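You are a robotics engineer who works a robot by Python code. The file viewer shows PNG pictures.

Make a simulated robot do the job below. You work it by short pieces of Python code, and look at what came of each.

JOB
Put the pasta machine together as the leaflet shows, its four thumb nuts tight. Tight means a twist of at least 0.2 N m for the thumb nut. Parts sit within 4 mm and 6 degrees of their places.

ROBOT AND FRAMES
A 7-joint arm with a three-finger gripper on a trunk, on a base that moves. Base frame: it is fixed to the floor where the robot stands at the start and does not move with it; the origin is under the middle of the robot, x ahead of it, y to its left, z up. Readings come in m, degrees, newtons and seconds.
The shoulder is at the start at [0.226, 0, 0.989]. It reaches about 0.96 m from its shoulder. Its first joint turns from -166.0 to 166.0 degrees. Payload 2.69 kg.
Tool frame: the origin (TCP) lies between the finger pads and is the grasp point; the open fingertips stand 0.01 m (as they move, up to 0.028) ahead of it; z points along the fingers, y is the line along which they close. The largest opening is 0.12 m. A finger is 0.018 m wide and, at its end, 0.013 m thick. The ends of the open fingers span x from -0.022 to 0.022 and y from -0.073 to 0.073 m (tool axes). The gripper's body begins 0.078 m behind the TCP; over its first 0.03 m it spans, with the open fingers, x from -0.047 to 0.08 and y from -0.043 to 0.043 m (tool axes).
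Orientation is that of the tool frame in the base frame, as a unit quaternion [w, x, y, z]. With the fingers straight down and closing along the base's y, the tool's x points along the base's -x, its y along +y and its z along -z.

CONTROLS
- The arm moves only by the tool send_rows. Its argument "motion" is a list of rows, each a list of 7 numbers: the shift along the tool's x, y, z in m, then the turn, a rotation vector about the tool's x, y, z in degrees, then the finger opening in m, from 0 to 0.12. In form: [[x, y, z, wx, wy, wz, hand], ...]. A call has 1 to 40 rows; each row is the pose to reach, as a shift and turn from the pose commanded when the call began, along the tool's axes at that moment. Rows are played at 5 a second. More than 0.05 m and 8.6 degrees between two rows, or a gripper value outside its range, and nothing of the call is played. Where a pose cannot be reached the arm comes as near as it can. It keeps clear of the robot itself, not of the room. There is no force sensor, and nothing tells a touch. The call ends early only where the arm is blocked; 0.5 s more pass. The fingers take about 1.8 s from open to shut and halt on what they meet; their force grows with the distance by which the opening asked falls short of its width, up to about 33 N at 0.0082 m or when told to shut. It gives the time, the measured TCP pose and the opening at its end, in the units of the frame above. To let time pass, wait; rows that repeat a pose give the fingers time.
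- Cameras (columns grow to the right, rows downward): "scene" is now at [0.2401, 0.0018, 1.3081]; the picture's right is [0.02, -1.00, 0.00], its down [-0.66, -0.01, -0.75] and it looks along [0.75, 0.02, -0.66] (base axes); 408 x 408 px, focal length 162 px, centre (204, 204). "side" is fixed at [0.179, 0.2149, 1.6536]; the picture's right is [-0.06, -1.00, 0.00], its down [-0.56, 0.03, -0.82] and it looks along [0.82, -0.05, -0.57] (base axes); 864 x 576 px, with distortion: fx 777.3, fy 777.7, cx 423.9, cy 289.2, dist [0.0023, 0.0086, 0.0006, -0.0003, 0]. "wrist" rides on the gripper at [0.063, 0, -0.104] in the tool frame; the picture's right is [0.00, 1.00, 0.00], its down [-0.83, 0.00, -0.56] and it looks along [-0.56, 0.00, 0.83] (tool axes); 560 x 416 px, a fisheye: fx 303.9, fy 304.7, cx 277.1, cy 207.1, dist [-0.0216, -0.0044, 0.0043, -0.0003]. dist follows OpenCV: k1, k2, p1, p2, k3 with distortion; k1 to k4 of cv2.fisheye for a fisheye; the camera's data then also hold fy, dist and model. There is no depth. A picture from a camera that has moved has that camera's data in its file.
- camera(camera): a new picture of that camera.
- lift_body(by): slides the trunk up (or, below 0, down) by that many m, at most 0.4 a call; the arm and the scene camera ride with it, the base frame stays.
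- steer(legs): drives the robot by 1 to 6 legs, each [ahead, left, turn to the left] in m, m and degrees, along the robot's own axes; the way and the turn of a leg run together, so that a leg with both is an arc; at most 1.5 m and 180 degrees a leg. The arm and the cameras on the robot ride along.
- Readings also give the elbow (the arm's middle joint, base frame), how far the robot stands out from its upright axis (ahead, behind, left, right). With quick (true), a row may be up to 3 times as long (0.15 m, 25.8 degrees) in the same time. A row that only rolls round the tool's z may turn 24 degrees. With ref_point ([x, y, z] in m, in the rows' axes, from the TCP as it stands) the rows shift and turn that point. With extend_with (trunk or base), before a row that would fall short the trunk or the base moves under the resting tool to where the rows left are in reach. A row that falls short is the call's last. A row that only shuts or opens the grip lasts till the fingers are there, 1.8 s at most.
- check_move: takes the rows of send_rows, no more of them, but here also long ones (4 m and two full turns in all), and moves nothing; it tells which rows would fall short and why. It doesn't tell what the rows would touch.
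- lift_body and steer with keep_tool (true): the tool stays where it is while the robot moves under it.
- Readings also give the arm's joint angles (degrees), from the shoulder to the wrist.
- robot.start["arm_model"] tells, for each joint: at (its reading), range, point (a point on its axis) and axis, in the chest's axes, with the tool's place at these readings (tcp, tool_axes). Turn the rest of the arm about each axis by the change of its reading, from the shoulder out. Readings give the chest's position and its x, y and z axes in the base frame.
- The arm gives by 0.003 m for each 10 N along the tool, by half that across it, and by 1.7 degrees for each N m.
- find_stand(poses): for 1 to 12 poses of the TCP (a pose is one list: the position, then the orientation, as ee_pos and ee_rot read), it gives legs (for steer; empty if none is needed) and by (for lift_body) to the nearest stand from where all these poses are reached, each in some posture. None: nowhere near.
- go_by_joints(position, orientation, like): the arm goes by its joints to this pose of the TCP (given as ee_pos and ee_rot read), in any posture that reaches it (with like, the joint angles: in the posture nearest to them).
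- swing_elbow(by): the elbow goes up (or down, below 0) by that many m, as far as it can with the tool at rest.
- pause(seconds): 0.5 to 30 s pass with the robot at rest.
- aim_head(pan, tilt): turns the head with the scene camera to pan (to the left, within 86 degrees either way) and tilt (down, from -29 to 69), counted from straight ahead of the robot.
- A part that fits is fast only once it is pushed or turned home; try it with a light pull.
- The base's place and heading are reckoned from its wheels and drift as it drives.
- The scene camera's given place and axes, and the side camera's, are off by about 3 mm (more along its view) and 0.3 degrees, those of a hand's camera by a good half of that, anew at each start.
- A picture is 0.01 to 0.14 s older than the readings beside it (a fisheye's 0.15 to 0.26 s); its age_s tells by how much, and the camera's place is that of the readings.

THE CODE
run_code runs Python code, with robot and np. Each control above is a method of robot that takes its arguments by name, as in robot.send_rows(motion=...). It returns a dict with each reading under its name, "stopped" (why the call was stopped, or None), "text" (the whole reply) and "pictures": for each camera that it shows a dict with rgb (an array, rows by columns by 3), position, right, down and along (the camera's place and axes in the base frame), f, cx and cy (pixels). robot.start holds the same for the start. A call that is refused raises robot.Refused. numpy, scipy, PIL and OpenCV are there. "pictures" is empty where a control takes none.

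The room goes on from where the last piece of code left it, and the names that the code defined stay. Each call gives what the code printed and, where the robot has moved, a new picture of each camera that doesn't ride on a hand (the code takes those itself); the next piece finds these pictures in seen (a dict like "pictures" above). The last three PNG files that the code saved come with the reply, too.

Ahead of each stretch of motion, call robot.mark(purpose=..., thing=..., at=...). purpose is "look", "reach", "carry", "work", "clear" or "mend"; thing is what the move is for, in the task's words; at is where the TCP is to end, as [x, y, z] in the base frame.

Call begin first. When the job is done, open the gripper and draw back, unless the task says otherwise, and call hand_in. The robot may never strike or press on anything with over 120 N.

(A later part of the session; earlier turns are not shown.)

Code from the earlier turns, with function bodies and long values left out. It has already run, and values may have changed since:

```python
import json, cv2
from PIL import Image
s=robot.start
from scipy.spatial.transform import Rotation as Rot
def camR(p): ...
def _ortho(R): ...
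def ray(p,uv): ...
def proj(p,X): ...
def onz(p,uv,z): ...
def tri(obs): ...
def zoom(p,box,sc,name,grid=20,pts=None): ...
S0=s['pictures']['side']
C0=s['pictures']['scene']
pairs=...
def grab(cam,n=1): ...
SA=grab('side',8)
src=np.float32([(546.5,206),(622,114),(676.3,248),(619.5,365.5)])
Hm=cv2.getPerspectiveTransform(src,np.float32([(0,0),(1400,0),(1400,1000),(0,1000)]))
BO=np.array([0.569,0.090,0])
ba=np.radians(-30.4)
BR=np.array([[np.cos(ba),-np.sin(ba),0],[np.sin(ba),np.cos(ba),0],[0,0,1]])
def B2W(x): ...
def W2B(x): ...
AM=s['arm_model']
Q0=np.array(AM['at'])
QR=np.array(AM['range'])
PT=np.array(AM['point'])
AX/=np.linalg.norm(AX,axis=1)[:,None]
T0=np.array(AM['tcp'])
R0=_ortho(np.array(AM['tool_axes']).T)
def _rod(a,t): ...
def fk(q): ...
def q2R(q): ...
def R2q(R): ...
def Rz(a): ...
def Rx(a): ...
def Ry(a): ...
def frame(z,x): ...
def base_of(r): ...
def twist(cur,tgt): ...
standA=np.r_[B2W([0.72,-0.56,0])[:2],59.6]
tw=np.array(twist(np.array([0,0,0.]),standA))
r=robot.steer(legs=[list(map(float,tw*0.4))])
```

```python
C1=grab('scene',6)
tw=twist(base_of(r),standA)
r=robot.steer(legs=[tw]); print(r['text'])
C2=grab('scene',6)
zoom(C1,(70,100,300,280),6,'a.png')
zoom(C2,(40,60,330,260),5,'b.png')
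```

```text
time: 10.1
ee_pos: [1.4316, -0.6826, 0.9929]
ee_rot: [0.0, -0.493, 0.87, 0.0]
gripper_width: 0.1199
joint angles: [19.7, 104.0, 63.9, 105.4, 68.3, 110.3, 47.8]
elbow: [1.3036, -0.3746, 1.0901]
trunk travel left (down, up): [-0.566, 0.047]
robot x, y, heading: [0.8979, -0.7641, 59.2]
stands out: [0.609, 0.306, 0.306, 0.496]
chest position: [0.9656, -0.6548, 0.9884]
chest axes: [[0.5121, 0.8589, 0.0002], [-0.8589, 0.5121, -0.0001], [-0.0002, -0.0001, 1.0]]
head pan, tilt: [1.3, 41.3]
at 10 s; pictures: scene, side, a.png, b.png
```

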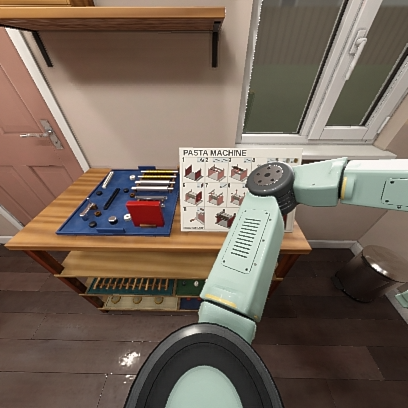

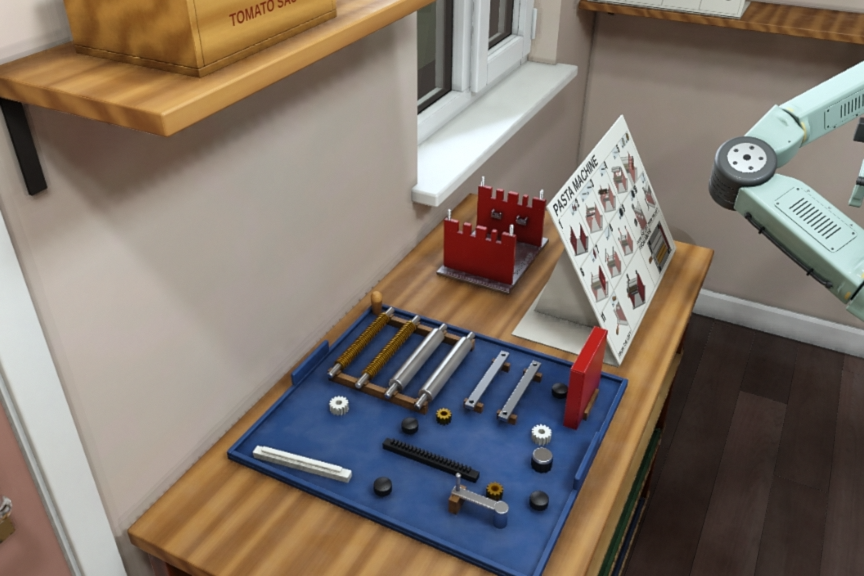

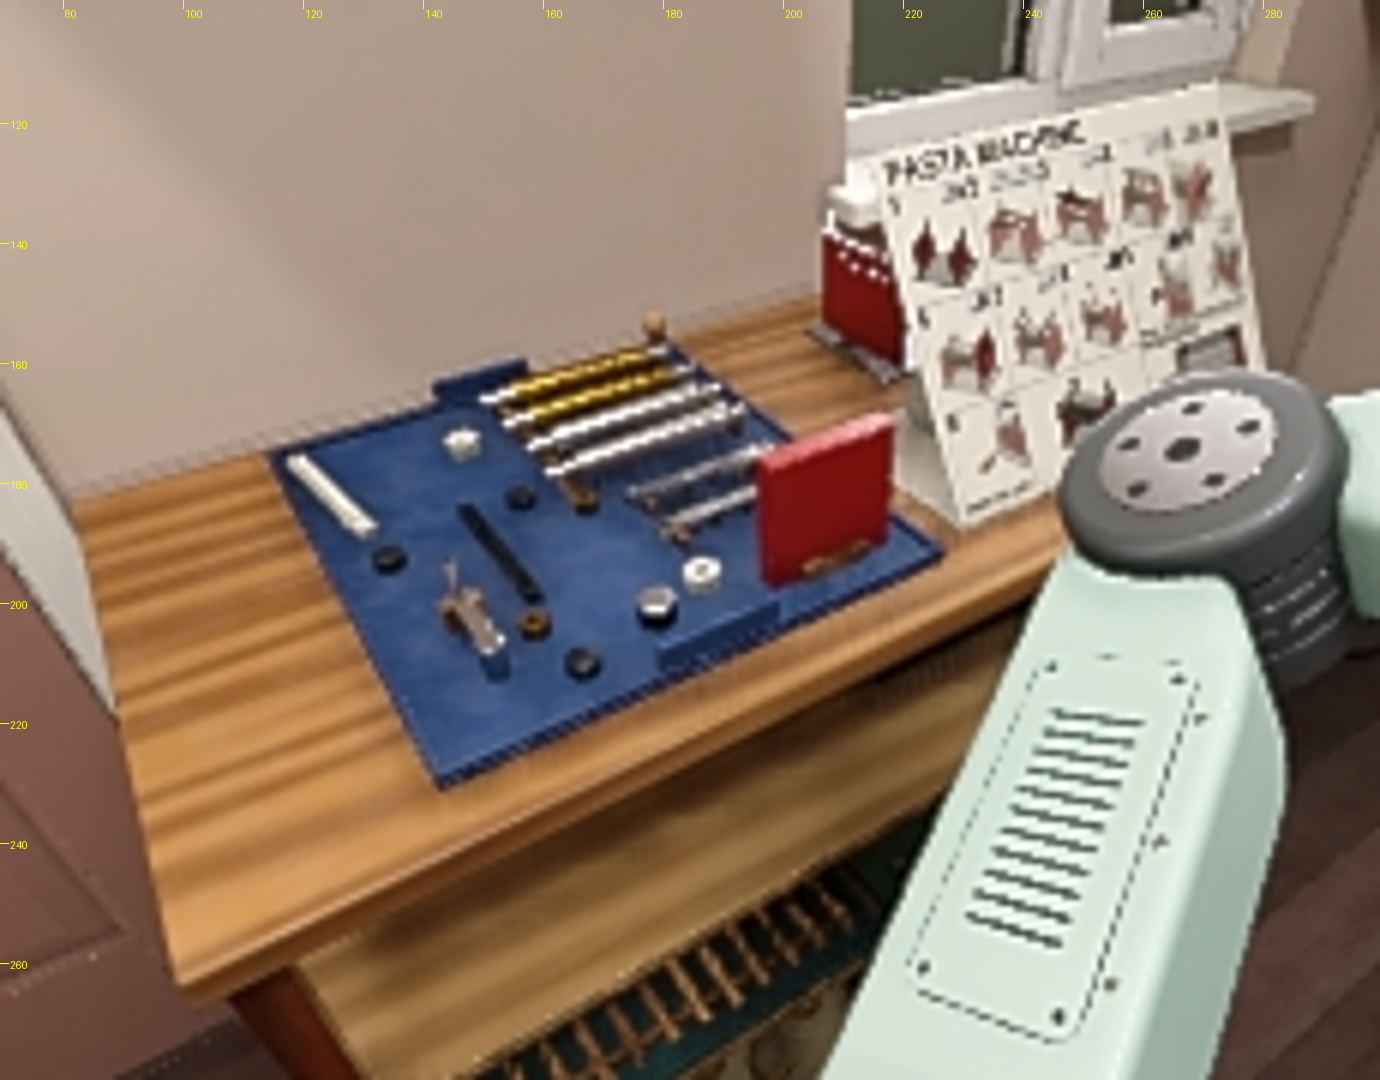

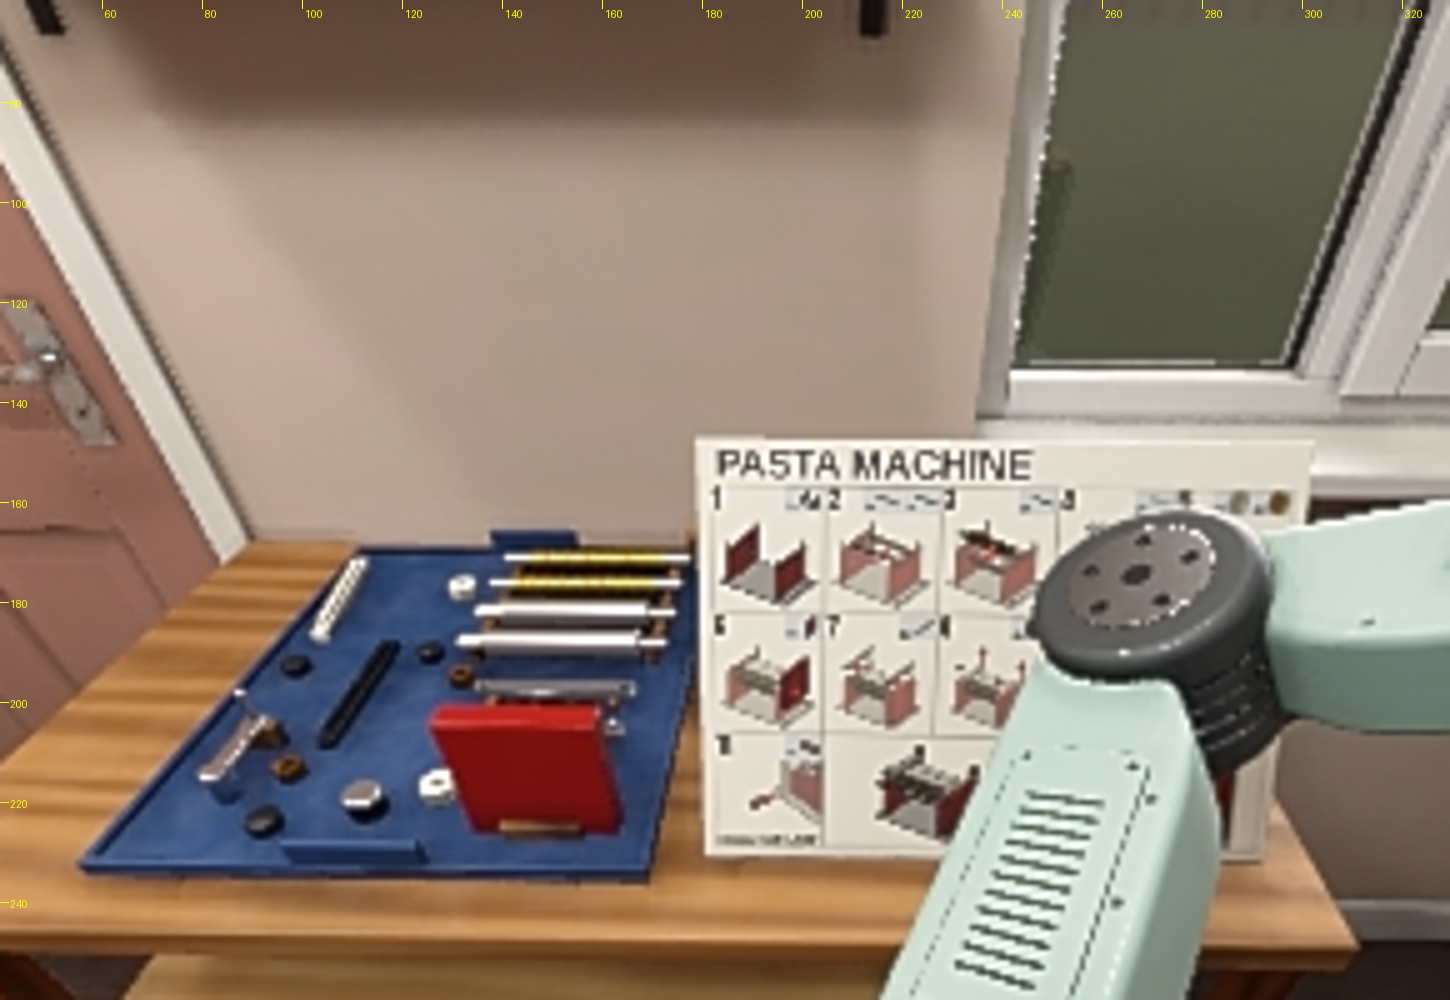

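```python
def zz(x,y,box,sc): return (box[0]+x/sc-.5, box[1]+y/sc-.5)
b1=(70,100);b2=(40,60)
T={'bench_bl':[(SA,(128,532)),(C1,zz(74,502,b1,6)),(C2,zz(250,542,b2,5))],
'bench_fr':[(SA,(713,250)),(C2,zz(1358,944,b2,5))],
'bench_fl':[(C0,(180,243)),(C1,zz(177,985,b1,6))],
'leaf_tl':[(SA,(546.5,206)),(C1,zz(868,152,b1,6)),(C2,zz(696,438,b2,5))],
'leaf_tr':[(SA,(622,114.5)),(C1,zz(1219,82,b1,6)),(C2,zz(1314,441,b2,5))],
'leaf_bl':[(SA,(619.5,365)),(C1,zz(962,527,b1,6)),(C2,zz(706,855,b2,5))],
'leaf_br':[(SA,(676,248)),(C2,zz(1262,860,b2,5))],
'wgear':[(SA,(339,402)),(C1,zz(462,438,b1,6)),(C2,zz(462,581,b2,5))],
'dial':[(SA,(542,454)),(C1,zz(657,600,b1,6)),(C2,zz(362,794,b2,5))],
'tray_bl':[(SA,(228,452)),(C1,zz(270,452,b1,6)),(C2,zz(358,548,b2,5))],
'tray_fr':[(SA,(627,380)),(C1,zz(944,549,b1,6)),(C2,zz(647,876,b2,5))],
'sill_fl':[(SA,(436,196)),(C1,zz(852,205,b1,6))],
'sill_fr':[(SA,(577,66)),(C1,zz(1313,95,b1,6))],
'shelf_fr_top':[(C0,(205,32)),(C1,(224,25)),(C2,(225,8))],
'cover_tl':[(SA,(583,371.5)),(C1,zz(766,468,b1,6)),(C2,zz(430,726,b2,5))],
}
for k,o in T.items():
    X,e=tri(o); print(k,W2B(X),e)
print(W2B(r['chest position']),W2B(r['ee_pos']),W2B(r['elbow']))
```

```text
bench_bl [0.0103 0.549  0.8237] [[1.3, -0.5], [-0.4, 0.6], [0.3, -0.4]]
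bench_fr [1.0887 0.0024 0.8153] [[-0.1, -0.2], [-0.0, 0.1]]
bench_fl [0.0072 0.0089 0.8195] [[0.3, 0.5], [-0.0, -0.7]]
leaf_tl [0.6231 0.2211 1.0878] [[0.9, -0.6], [-0.3, 0.6], [0.2, -0.6]]
leaf_tr [1.0445 0.2199 1.086 ] [[-0.1, -0.9], [0.1, 0.1], [-0.3, 0.3]]
leaf_bl [0.6237 0.0706 0.8272] [[0.7, 0.5], [0.1, 0.5], [0.2, -1.0]]
leaf_br [1.0448 0.0697 0.8246] [[0.0, 0.1], [0.0, -0.0]]
wgear [0.3206 0.4214 0.8477] [[0.7, 0.2], [-0.2, 0.1], [0.2, -0.2]]
dial [0.3545 0.1079 0.8514] [[2.2, 1.7], [-0.2, 0.3], [0.6, -1.0]]
tray_bl [0.1683 0.5087 0.8403] [[2.2, 0.6], [-0.7, 0.4], [0.6, -0.6]]
tray_fr [0.584  0.0479 0.8337] [[1.2, 1.0], [0.3, 0.7], [0.3, -1.6]]
sill_fl [0.837  0.5155 0.9343] [[-0.0, 0.1], [0.0, -0.0]]
sill_fr [1.7098 0.5071 0.9376] [[-0.1, 0.3], [0.1, -0.1]]
shelf_fr_top [0.7672 0.3686 1.4194] [[0.6, -0.4], [-1.1, 0.6], [0.6, -0.2]]
cover_tl [0.4425 0.0889 0.9414] [[1.1, 1.9], [0.2, 0.4], [0.3, -1.4]]
[ 0.719  -0.4417  0.9884] [ 1.135  -0.2299  0.9929] [ 0.8687 -0.029   1.0901]
at 10 s; pictures: none, as the robot has not moved
```

```python
from scipy.spatial.transform import Slerp
ST={}
def upd(r,resync=False):
    ST['r']=r
    if 'ee_pos' in r:
        ST['p']=W2B(r['ee_pos']); ST['R']=BR.T@q2R(r['ee_rot']); ST['q']=np.array(r['joint angles'],float); ST['w']=r['gripper_width']
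        ST['cp']=W2B(r['chest position']); ST['cR']=BR.T@_ortho(np.array(r['chest axes']).T)
    if resync: ST['pc']=ST['p'].copy(); ST['Rc']=ST['R'].copy()
upd(r,True); ST['g']=0.12
def fkB(q,cp=None,cR=None):
    cp=ST['cp'] if cp is None else cp; cR=ST['cR'] if cR is None else cR
    t,R,pts,axs=fk(q); return cR@t+cp,cR@R,pts@cR.T+cp,axs@cR.T
def ik(p,R,q0,cp=None,cR=None,it=60,pull=None):
    q=np.array(q0,float)
    for k in range(it):
        t,Rt,pts,axs=fkB(q,cp,cR)
        e=np.r_[p-t,0.3*Rot.from_matrix(R@Rt.T).as_rotvec()]
        if np.linalg.norm(e)<2e-5 and (pull is None or k>12): break
        J=np.r_[np.cross(axs,t-pts).T,0.3*axs.T]; w=np.ones(7)
        for _ in range(3):
            Jw=J*w; Ji=Jw.T@np.linalg.inv(Jw@Jw.T+1e-4*np.eye(6)); dq=w*(Ji@e)
            if pull is not None and k<=12: dq=dq+w*((np.eye(7)-Ji@Jw)@(np.radians(pull-q)*0.3))
            dq=np.degrees(dq); m=np.abs(dq).max()
            if m>12: dq*=12/m
            bad=((q+dq<QR[:,0])&(q<=QR[:,0]+1e-6))|((q+dq>QR[:,1])&(q>=QR[:,1]-1e-6))
            if not (bad&(w>0)).any(): break
            w[bad]=0
        q=np.clip(q+dq,QR[:,0],QR[:,1])
    t,Rt,_,_=fkB(q,cp,cR)
    return q,np.linalg.norm(np.r_[p-t,0.3*Rot.from_matrix(R@Rt.T).as_rotvec()])
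def box(lo,hi): lo=np.array(lo,float);hi=np.array(hi,float); return ((lo+hi)/2,np.eye(3),(hi-lo)/2)
OBS={'bench':box([0,0,0],[1.09,0.55,0.822]),'wall':box([-1,0.565,0],[2,0.8,2]),
'leaf':(np.array([0.834,0.147,0.955]),Rx(-30),np.array([0.212,0.004,0.152])),
'leafback':box([0.70,0.15,0.82],[0.97,0.245,0.95]),
'shelf':box([-0.05,0.362,1.385],[0.772,0.6,1.7]),'bracket':box([0.68,0.545,1.22],[0.73,0.6,1.4]),
'sill':box([0.835,0.505,0.912],[1.72,0.6,0.94]),
'cover':box([0.44,0.083,0.82],[0.565,0.11,0.945]),'machine':box([0.77,0.305,0.82],[0.95,0.47,0.945])}
def sdf(b,P):
    d=np.abs((P-b[0])@b[1])-b[2]; return np.linalg.norm(np.maximum(d,0),axis=1)+np.minimum(d.max(1),0)
def handpts(g):
    P=[];r=[]
    for x in (-0.037,0,0.035,0.07):
        for y in (-0.033,0,0.033):
            for z in (-0.088,-0.11,-0.13): P.append([x,y,z]);r.append(0.012)
    for z in (-0.14,-0.165,-0.2): P.append([0,0,z]);r.append(0.052)
    return np.array(P),np.array(r)
HP,HR=handpts(0)
def clear(q,cp=None,cR=None,skip=()):
    t,R,pts,_=fkB(q,cp,cR); L=np.linspace(0,1,8)[:,None]
    parts={'upper':(pts[1]+L*(pts[3]-pts[1]),0.062),'elbow':(pts[3][None],0.08),'fore':(pts[3]+L*(pts[5]-pts[3]),0.055),'wrist':(pts[5][None],0.068),'hand':(t+HP@R.T,HR)}
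    best=(9,'')
    for k,b in OBS.items():
        if k in skip: continue
        for n,(P,rad) in parts.items():
            d=(sdf(b,P)-rad).min()
            if d<best[0]: best=(round(float(d),3),n+'-'+k)
    return best
def ang(Ra,Rb): return np.degrees(np.linalg.norm(Rot.from_matrix(Ra.T@Rb).as_rotvec()))
def plan(keys,v=0.04,w=7.5,vend=0.35,blend=1.5,start=None):
    """keys: list of (p,R,g[,speed factor]); smooth rows through them"""
    K=[(ST['pc'],ST['Rc'],ST['g']) if start is None else start]+[tuple(k) for k in keys]
    P=[K[0][0]];Rr=[K[0][1]];G=[K[0][2]];pa,Ra,ga=K[0]
    for k in K[1:]:
        pb=pa if k[0] is None else np.array(k[0],float); Rb=Ra if k[1] is None else k[1]; gb=ga if k[2] is None else k[2]; sp=k[3] if len(k)>3 else 1
        rv=np.degrees(Rot.from_matrix(Ra.T@Rb).as_rotvec())
        dur=max(np.linalg.norm(pb-pa)/v,np.linalg.norm(rv)/w,abs(gb-ga)/0.013*0)/sp; n=max(int(np.ceil(dur*10)),2)
        for i in range(1,n+1):
            f=i/n;P.append(pa+f*(pb-pa));Rr.append(Ra@Rot.from_rotvec(np.radians(rv)*f).as_matrix());G.append(ga+f*(gb-ga))
        pa,Ra,ga=pb,Rb,gb
    P=np.array(P);Rr=np.array(Rr);G=np.array(G)
    m=max(int(blend*10),1); ker=np.hanning(m*2+1)[1:-1]; ker/=ker.sum(); pad=len(ker)-1
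    def sm(A):
        A2=np.concatenate([np.repeat(A[:1],pad,0),A,np.repeat(A[-1:],pad,0)]).reshape(len(A)+2*pad,-1)
        return np.stack([np.convolve(A2[:,j],ker,'valid') for j in range(A2.shape[1])],1).reshape((-1,)+A.shape[1:])
    P=sm(P);Rr=sm(Rr);G=sm(G); N=len(P)-1; nrow=max(int(np.ceil(N/10)),1)
    idx=np.round(np.arange(1,nrow+1)*N/nrow).astype(int)
    return [(P[i],_ortho(Rr[i]),float(np.clip(G[i],0,0.12))) for i in idx]
def torows(poses):
    p0,R0_=ST['pc'],ST['Rc']
    return [[float(x) for x in np.r_[R0_.T@(p-p0),np.degrees(Rot.from_matrix(R0_.T@R).as_rotvec()),g]] for p,R,g in poses]
def sim(poses,q=None,verbose=False,skip=(),cp=None,cR=None):
    q=ST['q'] if q is None else q; worst=(9,'');emax=0
    for i,(p,R,g) in enumerate(poses):
        q,e=ik(p,R,q,cp,cR); c=clear(q,cp,cR,skip=skip); emax=max(emax,e)
        if verbose: print(i,p.round(3),q.round(0),round(e,4),c,fkB(q,cp,cR)[2][3].round(2))
        if c[0]<worst[0]: worst=c+(i,)
    return q,round(emax,4),worst
def play(poses,quiet=False,**kw):
    i=0
    while i<len(poses):
        n=min(40,len(poses)-i)
        while n>1 and max(ang(ST['Rc'],R) for _,R,_ in poses[i:i+n])>170: n-=1
        ch=poses[i:i+n]; r=robot.send_rows(motion=torows(ch),**kw); i+=n
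        ST['pc'],ST['Rc'],ST['g']=ch[-1][0].copy(),ch[-1][1].copy(),ch[-1][2]
        upd(r)
        if r['stopped']:
            print('STOPPED',r['stopped']); print(r['text']); upd(r,True); return False
    if not quiet: stat()
    return True
def stat():
    print('t',ST['r'].get('time'),'p',ST['p'].round(4),'err mm',((ST['p']-ST['pc'])*1000).round(1),'deg',np.degrees(Rot.from_matrix(ST['R']@ST['Rc'].T).as_rotvec()).round(2),'w',ST['w'],'q',ST['q'],'elbow',W2B(ST['r']['elbow']).round(3),'chest z',ST['cp'][2].round(3))
def chk(poses):
    return robot.check_move(motion=torows(poses[:40]))['text']
def mark(purpose,thing,p): robot.mark(purpose=purpose,thing=thing,at=[float(x) for x in B2W(p)])
def down(xdir_deg,tilt=0):
    """fingers down; tool x (camera side) points at bench angle xdir_deg; tilt>0 swings the fingertips away from the camera side"""
    return Rz(xdir_deg)@frame([0,0,-1],[1,0,0])@Ry(-tilt)
Rl=down(-90,26); print(Rl)
ps=plan([([0.98,0.075,1.031],Rl,None)])
print(sim(ps,verbose=True),chk(ps))
ps2=plan([([0.98,0.075,1.031],Rl,None),([0.69,0.075,1.031],Rl,None)])
print(sim(ps2,verbose=True),chk(ps2))
```

```text
[[ 0.     -1.     -0.    ]
 [-0.8988 -0.      0.4384]
 [-0.4384  0.     -0.8988]]
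0 [ 1.134 -0.227  0.993] [ 19. 104.  64. 106.  68. 111.  48.] 0.0 (0.135, 'elbow-leaf') [ 0.87 -0.03  1.09]
1 [ 1.125 -0.211  0.995] [ 17. 104.  63. 106.  69. 112.  50.] 0.0 (0.131, 'elbow-leaf') [ 0.85 -0.02  1.09]
2 [ 1.108 -0.177  0.999] [ 13. 104.  62. 108.  70. 114.  53.] 0.0 (0.124, 'elbow-leaf') [ 0.83 -0.01  1.09]
3 [ 1.092 -0.146  1.003] [  9. 104.  62. 109.  72. 115.  57.] 0.0 (0.119, 'elbow-leaf') [ 0.81 -0.01  1.09]
4 [ 1.074 -0.111  1.008] [  4. 106.  62. 109.  74. 115.  62.] 0.0 (0.12, 'elbow-leaf') [ 0.77 -0.    1.1 ]
5 [ 1.057 -0.076  1.012] [ -1. 107.  62. 110.  76. 115.  67.] 0.0 (0.12, 'elbow-leaf') [ 0.75 -0.    1.11]
6 [ 1.041 -0.044  1.016] [ -5. 107.  62. 110.  79. 115.  72.] 0.0 (0.121, 'elbow-leaf') [ 0.72 -0.    1.11]
7 [ 1.023 -0.009  1.02 ] [ -9. 107.  61. 110.  83. 115.  78.] 0.0 (0.12, 'elbow-leaf') [ 0.7  -0.    1.11]
8 [1.007 0.022 1.024] [-12. 106.  61. 109.  87. 115.  83.] 0.0 (0.12, 'elbow-leaf') [ 0.68 -0.    1.1 ]
9 [0.99  0.056 1.029] [-16. 106.  61. 109.  91. 114.  88.] 0.0 (0.12, 'elbow-leaf') [ 0.66 -0.    1.1 ]
10 [0.981 0.072 1.031] [-17. 106.  61. 108.  93. 113.  91.] 0.0 (0.118, 'elbow-cover') [ 0.65 -0.01  1.1 ]
11 [0.98  0.075 1.031] [-18. 106.  62. 108.  93. 113.  91.] 0.0 (0.118, 'elbow-cover') [ 0.65 -0.01  1.1 ]
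(array([-17.6226, 105.5169,  61.5138, 108.0062,  92.8521, 112.6867,  91.1065]), np.float64(0.0), (0.118, 'elbow-cover', 10)) every row is in reach
0 [ 1.134 -0.227  0.993] [ 19. 104.  64. 106.  68. 111.  48.] 0.0 (0.135, 'elbow-leaf') [ 0.87 -0.03  1.09]
1 [ 1.124 -0.208  0.996] [ 17. 104.  63. 106.  69. 112.  50.] 0.0 (0.13, 'elbow-leaf') [ 0.85 -0.02  1.09]
2 [ 1.106 -0.174  1.   ] [ 12. 104.  62. 108.  71. 114.  53.] 0.0 (0.123, 'elbow-leaf') [ 0.83 -0.01  1.09]
3 [ 1.089 -0.139  1.004] [  8. 105.  62. 109.  72. 115.  58.] 0.0 (0.119, 'elbow-leaf') [ 0.8  -0.01  1.1 ]
4 [ 1.073 -0.107  1.008] [  3. 106.  62. 109.  74. 115.  63.] 0.0 (0.12, 'elbow-leaf') [ 0.77 -0.    1.1 ]
5 [ 1.055 -0.072  1.013] [ -2. 107.  62. 110.  77. 115.  68.] 0.0 (0.12, 'elbow-leaf') [ 0.74 -0.    1.11]
6 [ 1.037 -0.037  1.017] [ -6. 107.  62. 110.  80. 115.  73.] 0.0 (0.121, 'elbow-leaf') [ 0.72 -0.    1.11]
7 [ 1.019 -0.002  1.021] [-10. 106.  61. 110.  84. 115.  79.] 0.0 (0.12, 'elbow-leaf') [ 0.69 -0.    1.11]
8 [1.001 0.033 1.026] [-14. 106.  61. 109.  88. 114.  84.] 0.0 (0.12, 'elbow-leaf') [ 0.67 -0.    1.1 ]
9 [0.981 0.063 1.03 ] [-17. 105.  61. 109.  91. 113.  89.] 0.0 (0.118, 'elbow-cover') [ 0.65 -0.01  1.1 ]
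10 [0.948 0.075 1.031] [-22. 104.  59. 112.  92. 113.  92.] 0.0 (0.104, 'elbow-cover') [ 0.62 -0.01  1.09]
11 [0.908 0.075 1.031] [-28. 102.  56. 115.  91. 114.  95.] 0.0 (0.095, 'elbow-cover') [ 0.58 -0.02  1.08]
12 [0.869 0.075 1.031] [-34. 100.  54. 118.  90. 115.  98.] 0.0 (0.094, 'elbow-cover') [ 0.55 -0.03  1.07]
13 [0.829 0.075 1.031] [-40.  98.  51. 121.  89. 115. 102.] 0.0 (0.098, 'elbow-cover') [ 0.52 -0.05  1.06]
14 [0.793 0.075 1.031] [-45.  97.  50. 122.  89. 115. 106.] 0.0 (0.107, 'elbow-cover') [ 0.49 -0.07  1.05]
15 [0.754 0.075 1.031] [-51.  94.  48. 123.  88. 115. 111.] 0.0 (0.121, 'elbow-cover') [ 0.46 -0.09  1.04]
16 [0.715 0.075 1.031] [-56.  92.  46. 123.  88. 115. 116.] 0.0 (0.137, 'hand-leaf') [ 0.44 -0.12  1.03]
17 [0.693 0.075 1.031] [-59.  91.  45. 123.  88. 115. 119.] 0.0 (0.137, 'hand-leaf') [ 0.43 -0.13  1.02]
18 [0.69  0.075 1.031] [-59.  91.  45. 123.  88. 115. 120.] 0.0 (0.137, 'hand-leaf') [ 0.43 -0.13  1.02]
(array([-59.2725,  91.1526,  45.3116, 123.1792,  88.2814, 115.    , 119.8512]), np.float64(0.0), (0.094, 'elbow-cover', 12)) every row is in reach
at 10 s; pictures: scene, side
```

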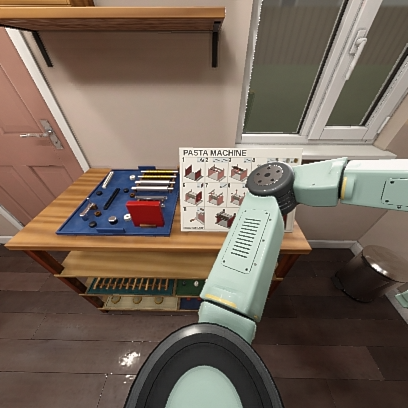

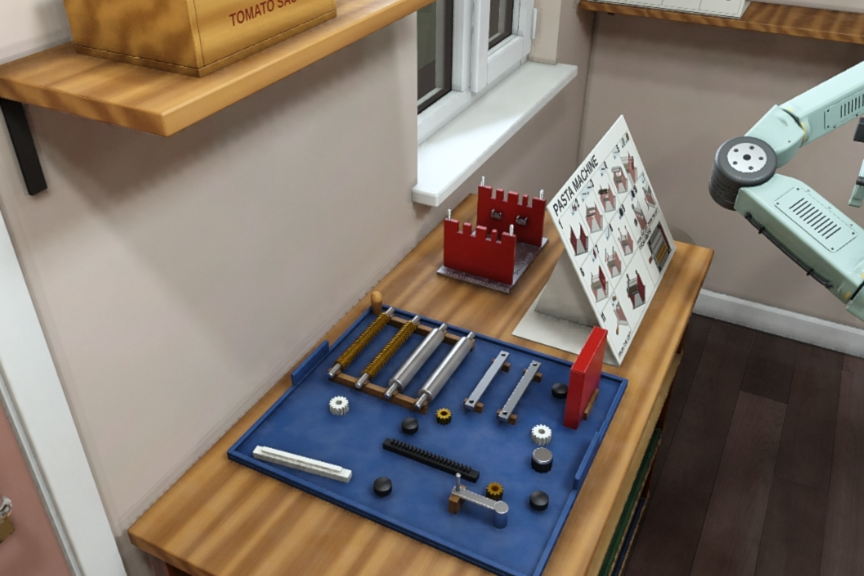

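```python
def toB(p):
    q=dict(p); q['position']=W2B(p['position'])
    for k in ('right','down','along'): q[k]=np.array(p[k])@BR
    return q
PICS={}
def shot(name,cam='wrist',n=3):
    p=toB(grab(cam,n)); p['tp']=ST['p'].copy();p['tR']=ST['R'].copy();p['pc']=ST['pc'].copy();p['Rc']=ST['Rc'].copy();p['w']=ST['w'];p['q']=ST['q'].copy(); PICS[name]=p; return p
def planeview(p,o,ex,ey,W,H,res,name=None,grid=None):
    """orthographic view of the plane through o spanned by ex (right), ey (down)"""
    xs=(np.arange(int(W/res))+.5)*res; ys=(np.arange(int(H/res))+.5)*res
    X=np.array(o)+xs[None,:,None]*np.array(ex)+ys[:,None,None]*np.array(ey)
    uv=proj(p,X.reshape(-1,3)).reshape(len(ys),len(xs),2).astype(np.float32)
    im=cv2.remap(p['rgb'],uv[...,0],uv[...,1],cv2.INTER_CUBIC)
    if name: Image.fromarray(im).save(name)
    return im
SB=toB(SA)
mark('look','leaflet',[0.97,0.075,1.031])
r=robot.lift_body(by=0.045); upd(r,True); stat()
ps=plan([([0.97,0.075,1.031],Rl,None)]); print(sim(ps))
play(ps)
p=shot('L1',n=5); zoom(p,(0,0,560,416),2,'a.png')
def leafview(p,name): return planeview(p,[0.623,0.221,1.087],[1,0,0],[0,-0.5,-0.866],0.43,0.31,0.00028,name)
_=leafview(p,'b.png')
```

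```text
t 11.2 p [ 1.1362 -0.2294  1.0371] err mm [0. 0. 0.] deg [0. 0. 0.] w 0.1199 q [ 19.6 104.3  63.8 105.1  68.1 110.3  47.9] elbow [ 0.868 -0.028  1.136] chest z 1.03
(array([-19.5712, 100.7342,  63.5971, 113.4564,  96.256 , 111.636 ,  89.3355]), np.float64(0.0), (0.119, 'elbow-cover', 11))
t 14.1 p [0.9714 0.0756 1.0312] err mm [1.4 0.6 0.2] deg [-0.19 -0.31  0.14] w 0.1199 q [-23.5 108.1  68.4 113.8  90.7 102.9  88.6] elbow [ 0.62  -0.017  1.158] chest z 1.033
at 14 s; pictures: scene, side, a.png, b.png
```

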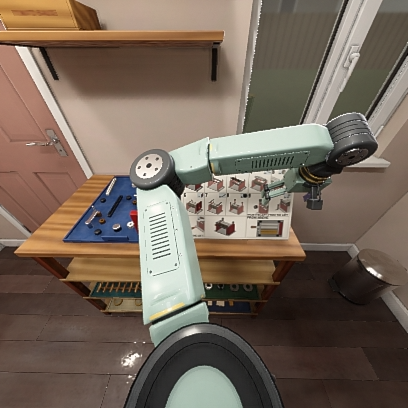

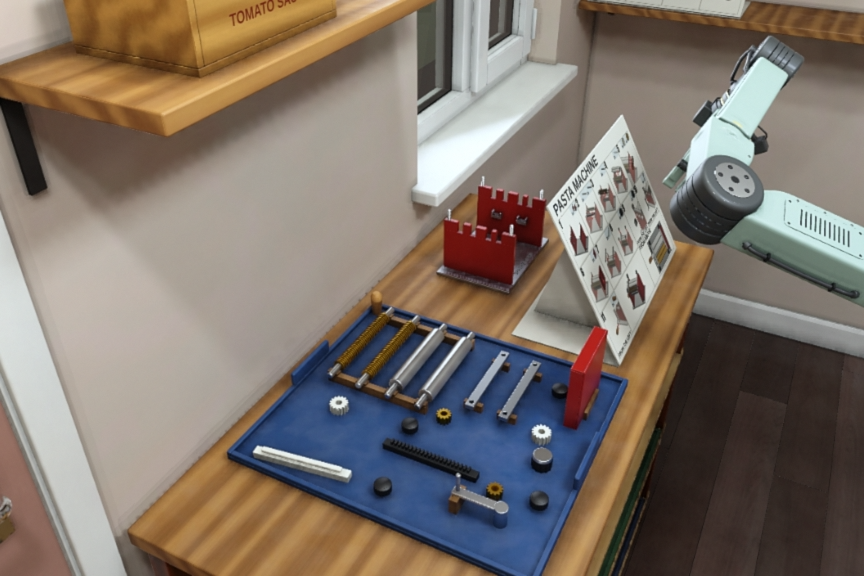

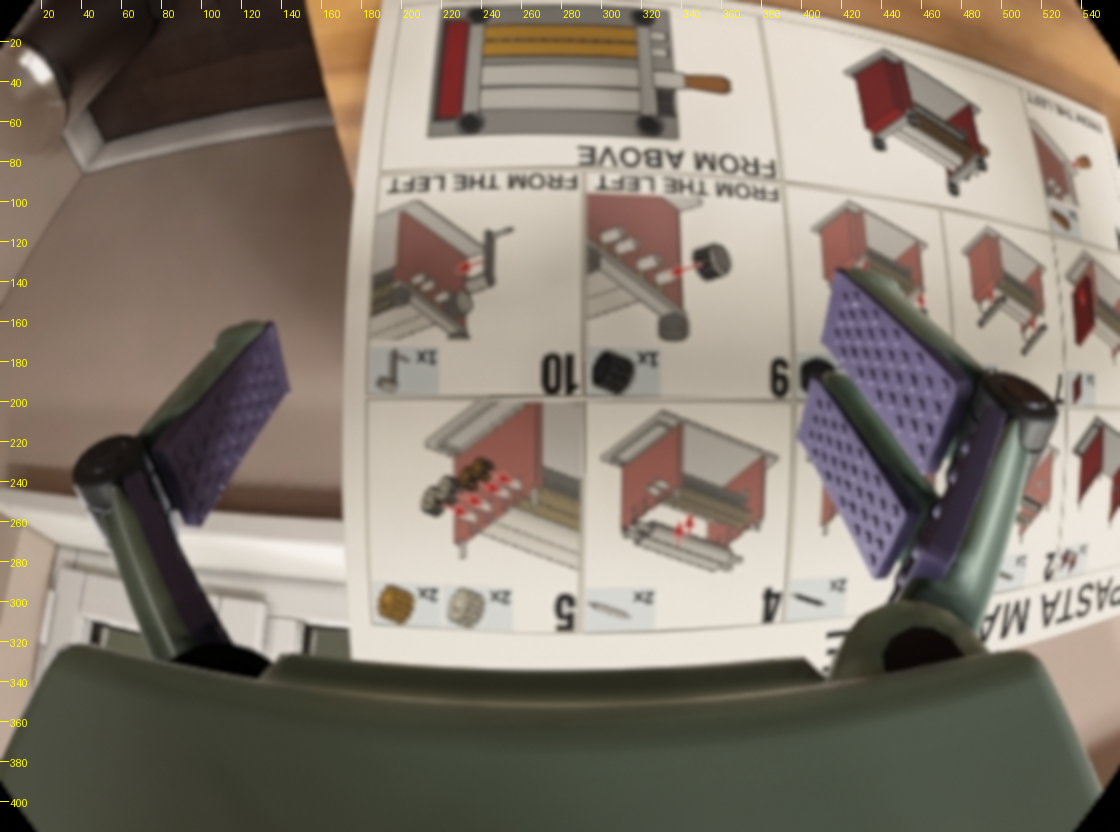

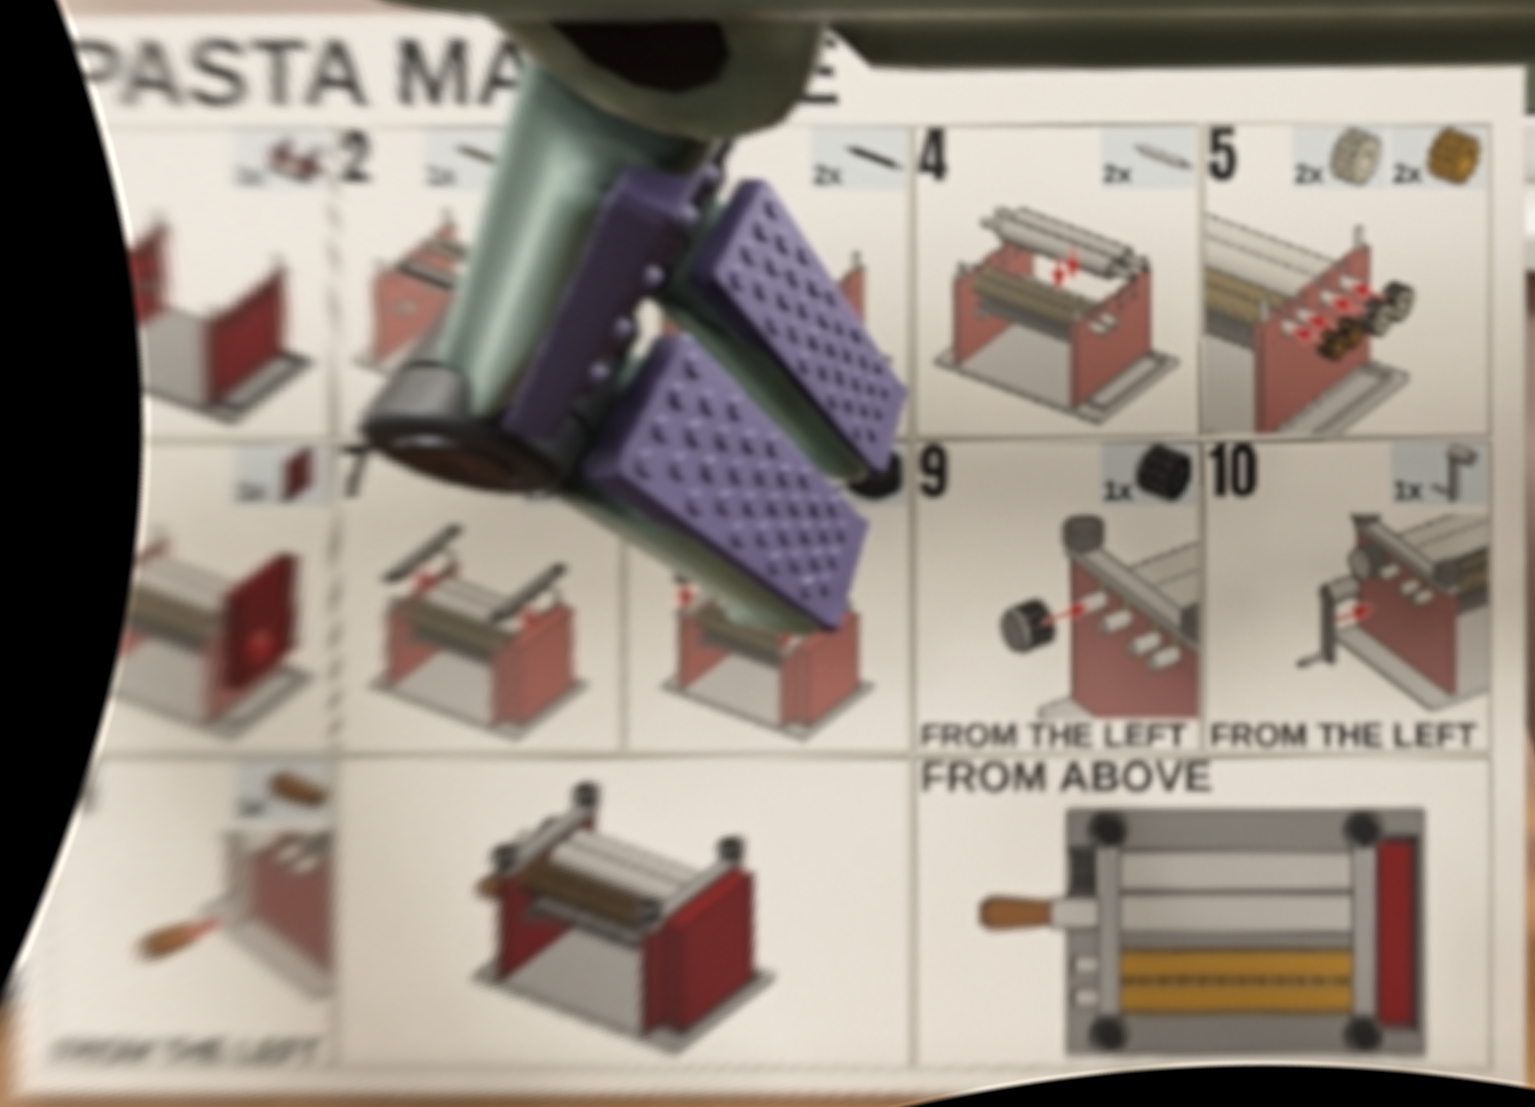

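```python
def sharp(p,sig=1.1,nsr=0.006):
    f=p.get('f32',p['rgb']).astype(np.float32); f=np.pad(f,((16,16),(16,16),(0,0)),'reflect'); h,w=f.shape[:2]
    fy=np.fft.fftfreq(h)[:,None];fx=np.fft.fftfreq(w)[None]; H=np.exp(-2*np.pi**2*sig**2*(fx**2+fy**2))
    G=(H*(1+nsr)/(H*H+nsr))[...,None]; o=np.real(np.fft.ifft2(np.fft.fft2(f,axes=(0,1))*G,axes=(0,1)))[16:-16,16:-16]
    q=dict(p);q['rgb']=np.clip(o+.5,0,255).astype(np.uint8);return q
p=shot('L1',n=12)
_=planeview(sharp(p),[0.623+0.25,0.221-0.5*0.03,1.087-0.866*0.03],[1,0,0],[0,-0.5,-0.866],0.18,0.27,0.00018,'a.png')
mark('look','leaflet',[0.745,0.08,1.028])
ps=plan([([0.745,0.08,1.028],Rl,None)]); print(sim(ps))
play(ps)
p=shot('L2',n=12)
_=planeview(sharp(p),[0.623,0.221-0.5*0.03,1.087-0.866*0.03],[1,0,0],[0,-0.5,-0.866],0.26,0.27,0.00018,'b.png')
```

```text
(array([-58.451 ,  95.9241,  56.0606, 127.7797,  89.0645, 104.2254, 111.3708]), np.float64(0.0), (0.131, 'hand-leaf', 6))
t 16.3 p [0.7417 0.0793 1.0286] err mm [-3.3 -0.7  0.6] deg [-0.11  0.1  -0.03] w 0.1199 q [-62.6 101.4  58.9 128.   85.8  97.4 111.9] elbow [ 0.426 -0.152  1.122] chest z 1.034
at 16 s; pictures: scene, side, a.png, b.png
```

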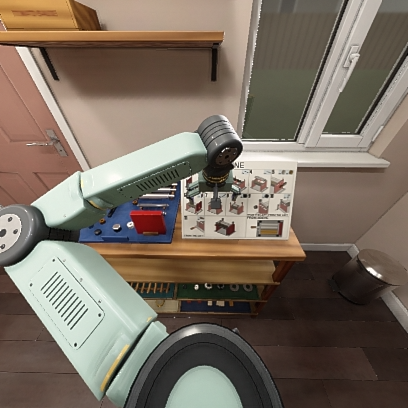

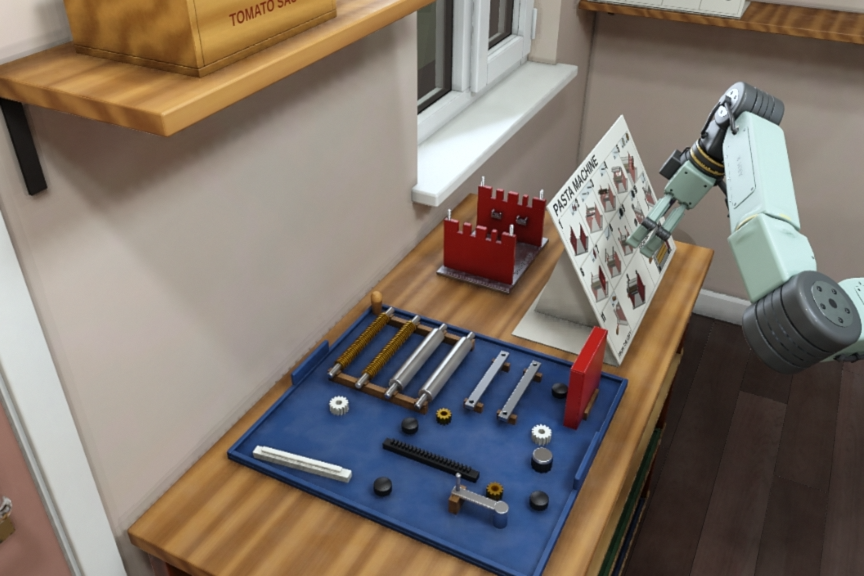

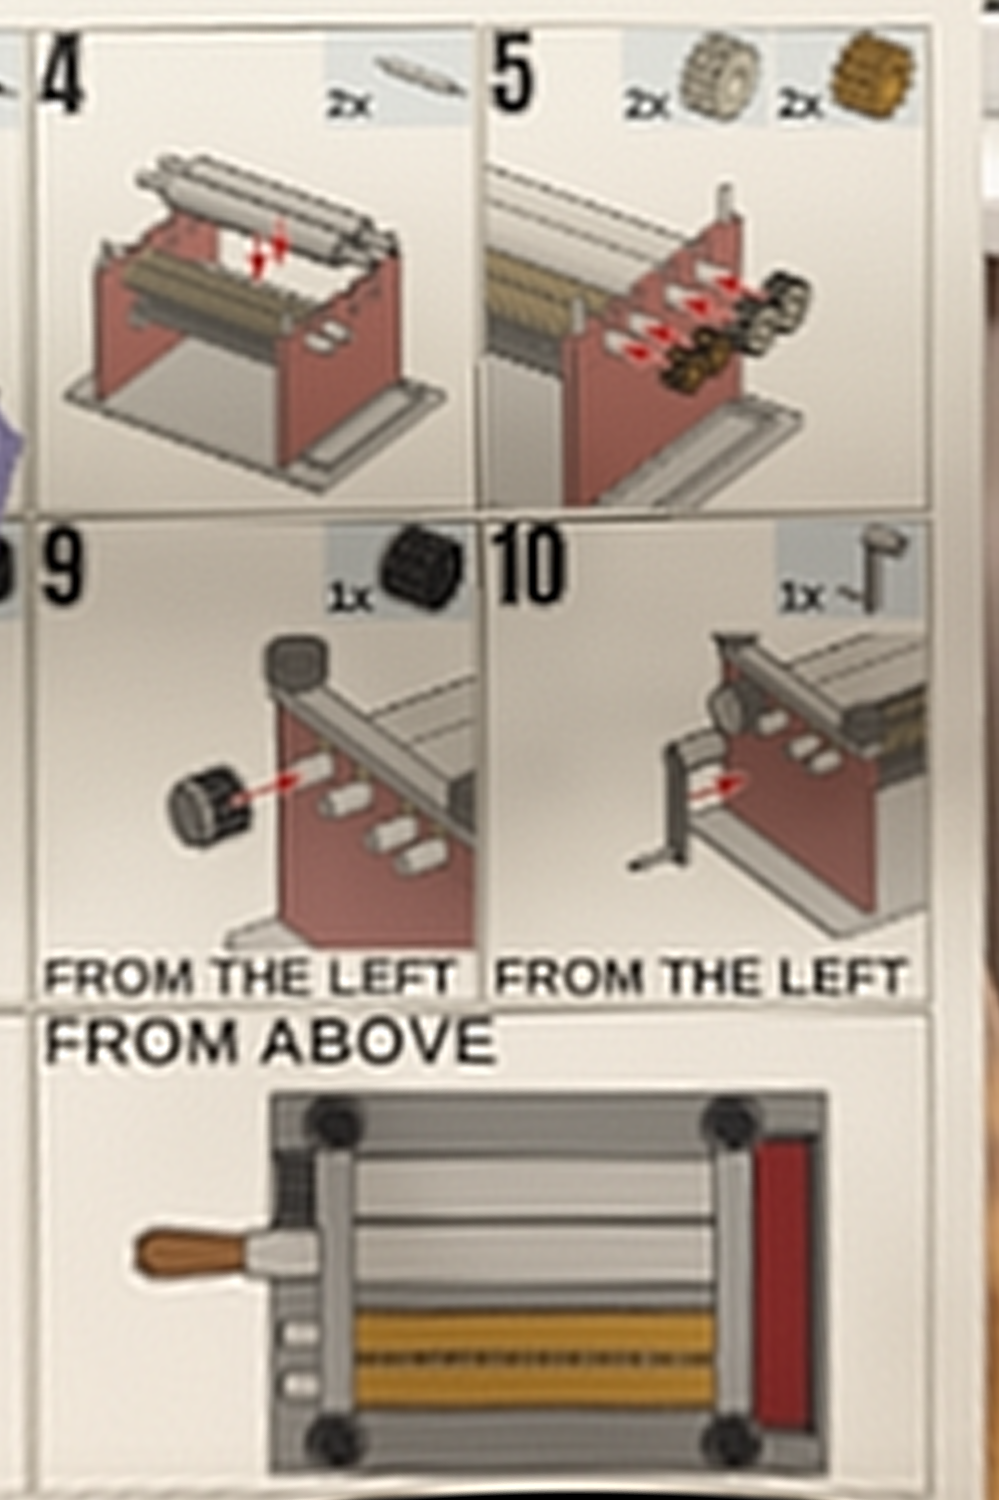

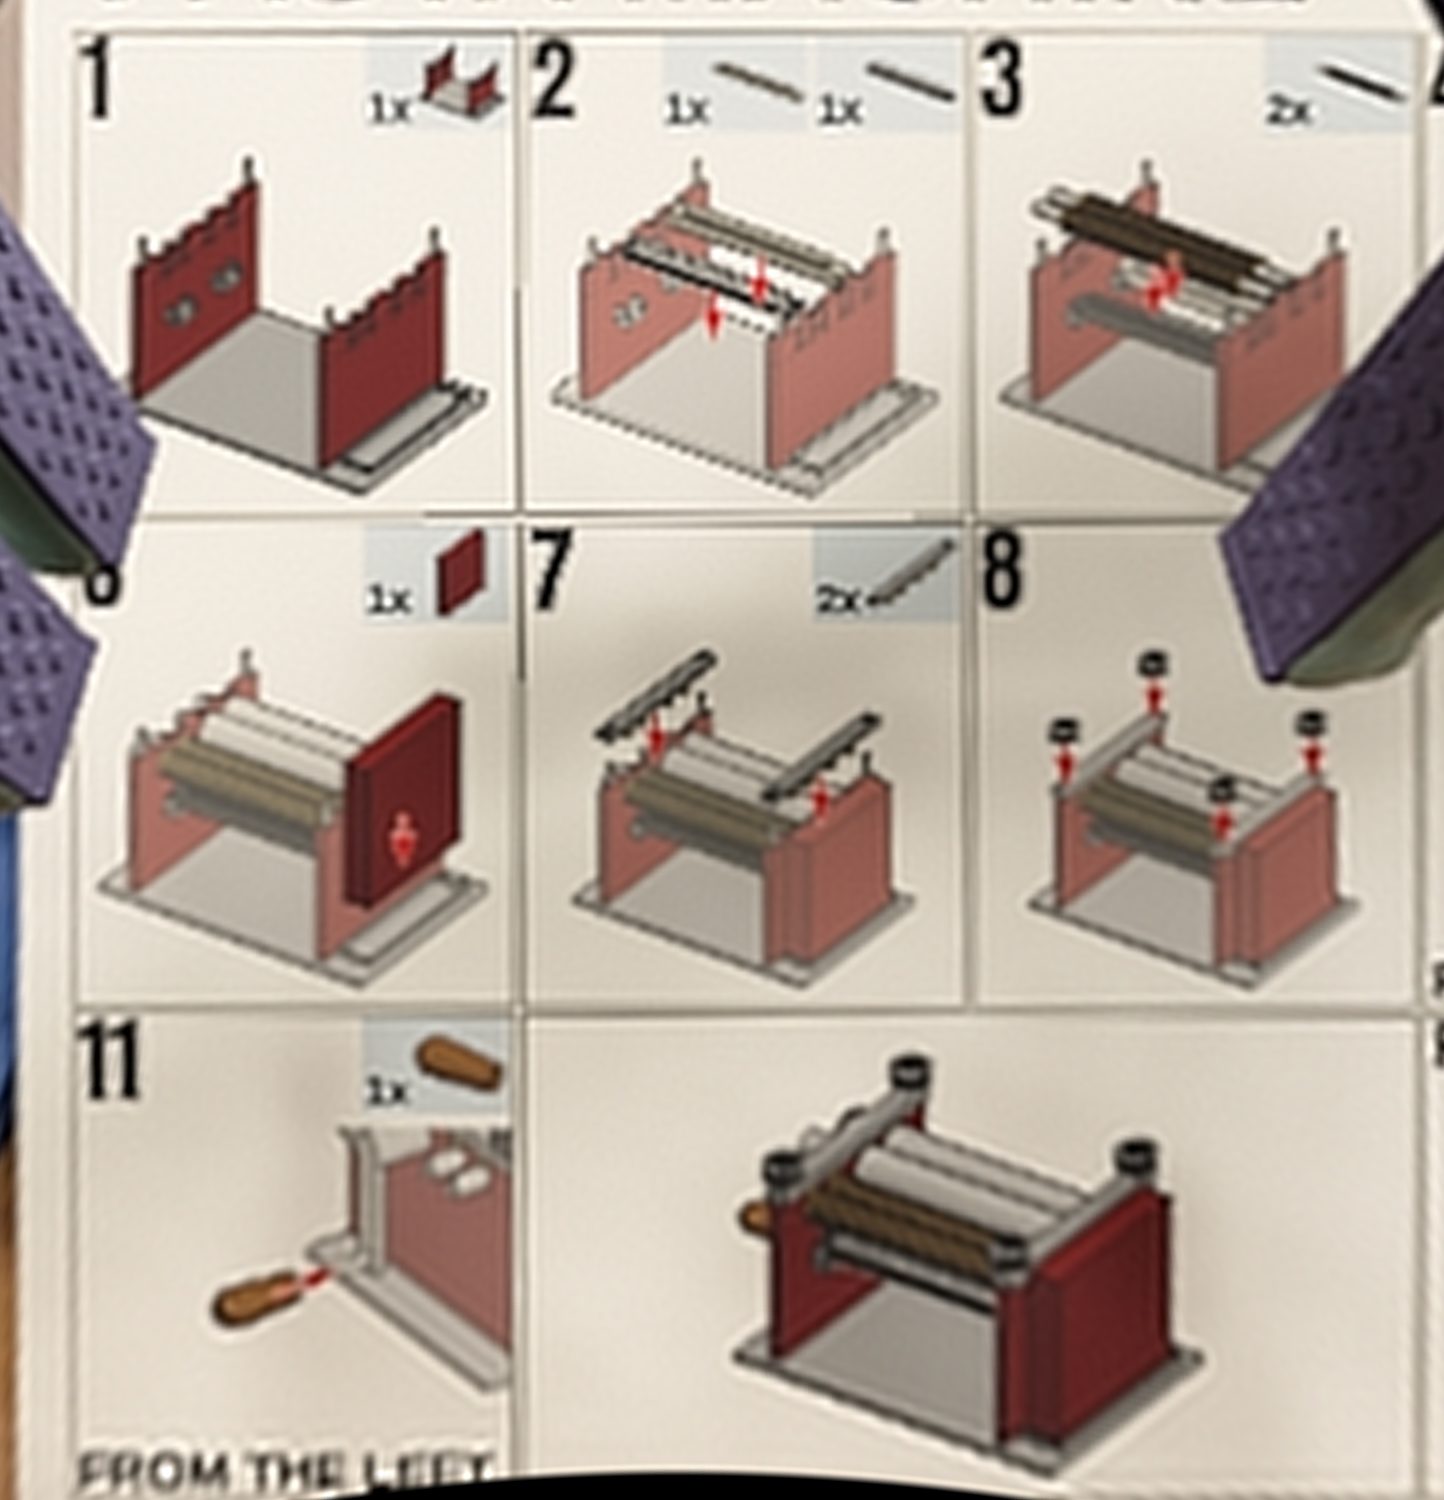

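```python
print(ST['r']['text'])
rr=robot.camera(camera='wrist'); print(rr['text']); print({k:v for k,v in rr['pictures']['wrist'].items() if k!='rgb'})
for n in ('L1','L2'):
    p=PICS[n]; print(n,p['tR'].T@(p['position']-p['tp']),(camR(p)@p['tR']).round(4),p['Rc'].T@(p['position']-p['pc']))
print(fkB(ST['q'])[0]-ST['p'])
_=planeview(sharp(PICS['L2']),[0.623+0.09,0.221-0.5*0.035,1.087-0.866*0.035],[1,0,0],[0,-0.5,-0.866],0.165,0.175,0.00012,'a.png')
```

```text
time: 16.3
ee_pos: [1.2489, -0.2169, 1.0286]
ee_rot: [0.194, -0.484, 0.846, 0.112]
gripper_width: 0.1199
joint angles: [-62.6, 101.4, 58.9, 128.0, 85.8, 97.4, 111.9]
elbow: [0.8592, -0.2564, 1.1225]
joints allow a turn about the tool's z of: [60.0, -280.0]
trunk travel left (down, up): [-0.611, 0.002]
robot x, y, heading: [0.8982, -0.7641, 59.2]
stands out: [0.67, 0.306, 0.362, 0.306]
chest position: [0.9648, -0.6549, 1.0344]
chest axes: [[0.5121, 0.8589, 0.0], [-0.8589, 0.5121, 0.0], [0.0, 0.0, 1.0]]
head pan, tilt: [1.3, 41.3]
taken
{'position': array([ 1.1984, -0.3051,  1.0935]), 'right': array([-0.8649,  0.502 , -0.0003]), 'down': array([0.2542, 0.4385, 0.862 ]), 'along': array([ 0.4328,  0.7455, -0.5069]), 'f': 303.9, 'cx': 277.1, 'cy': 207.1, 'fy': 304.7, 'dist': array([-0.0216, -0.0044,  0.0043, -0.0003]), 'model': 'fisheye', 'age_s': 0.196}
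L1 [ 0.0634  0.0008 -0.1037] [[ 0.0058  1.     -0.0006]
 [-0.8313  0.0045 -0.5559]
 [-0.5559  0.0037  0.8313]] [ 0.0624 -0.0005 -0.1038]
L2 [ 0.0631 -0.001  -0.1028] [[ 0.0056  1.     -0.0005]
 [-0.8323  0.0044 -0.5542]
 [-0.5542  0.0035  0.8324]] [ 0.0632  0.0022 -0.1037]
[-0.0001 -0.001  -0.0007]
at 16 s; pictures: a.png
```

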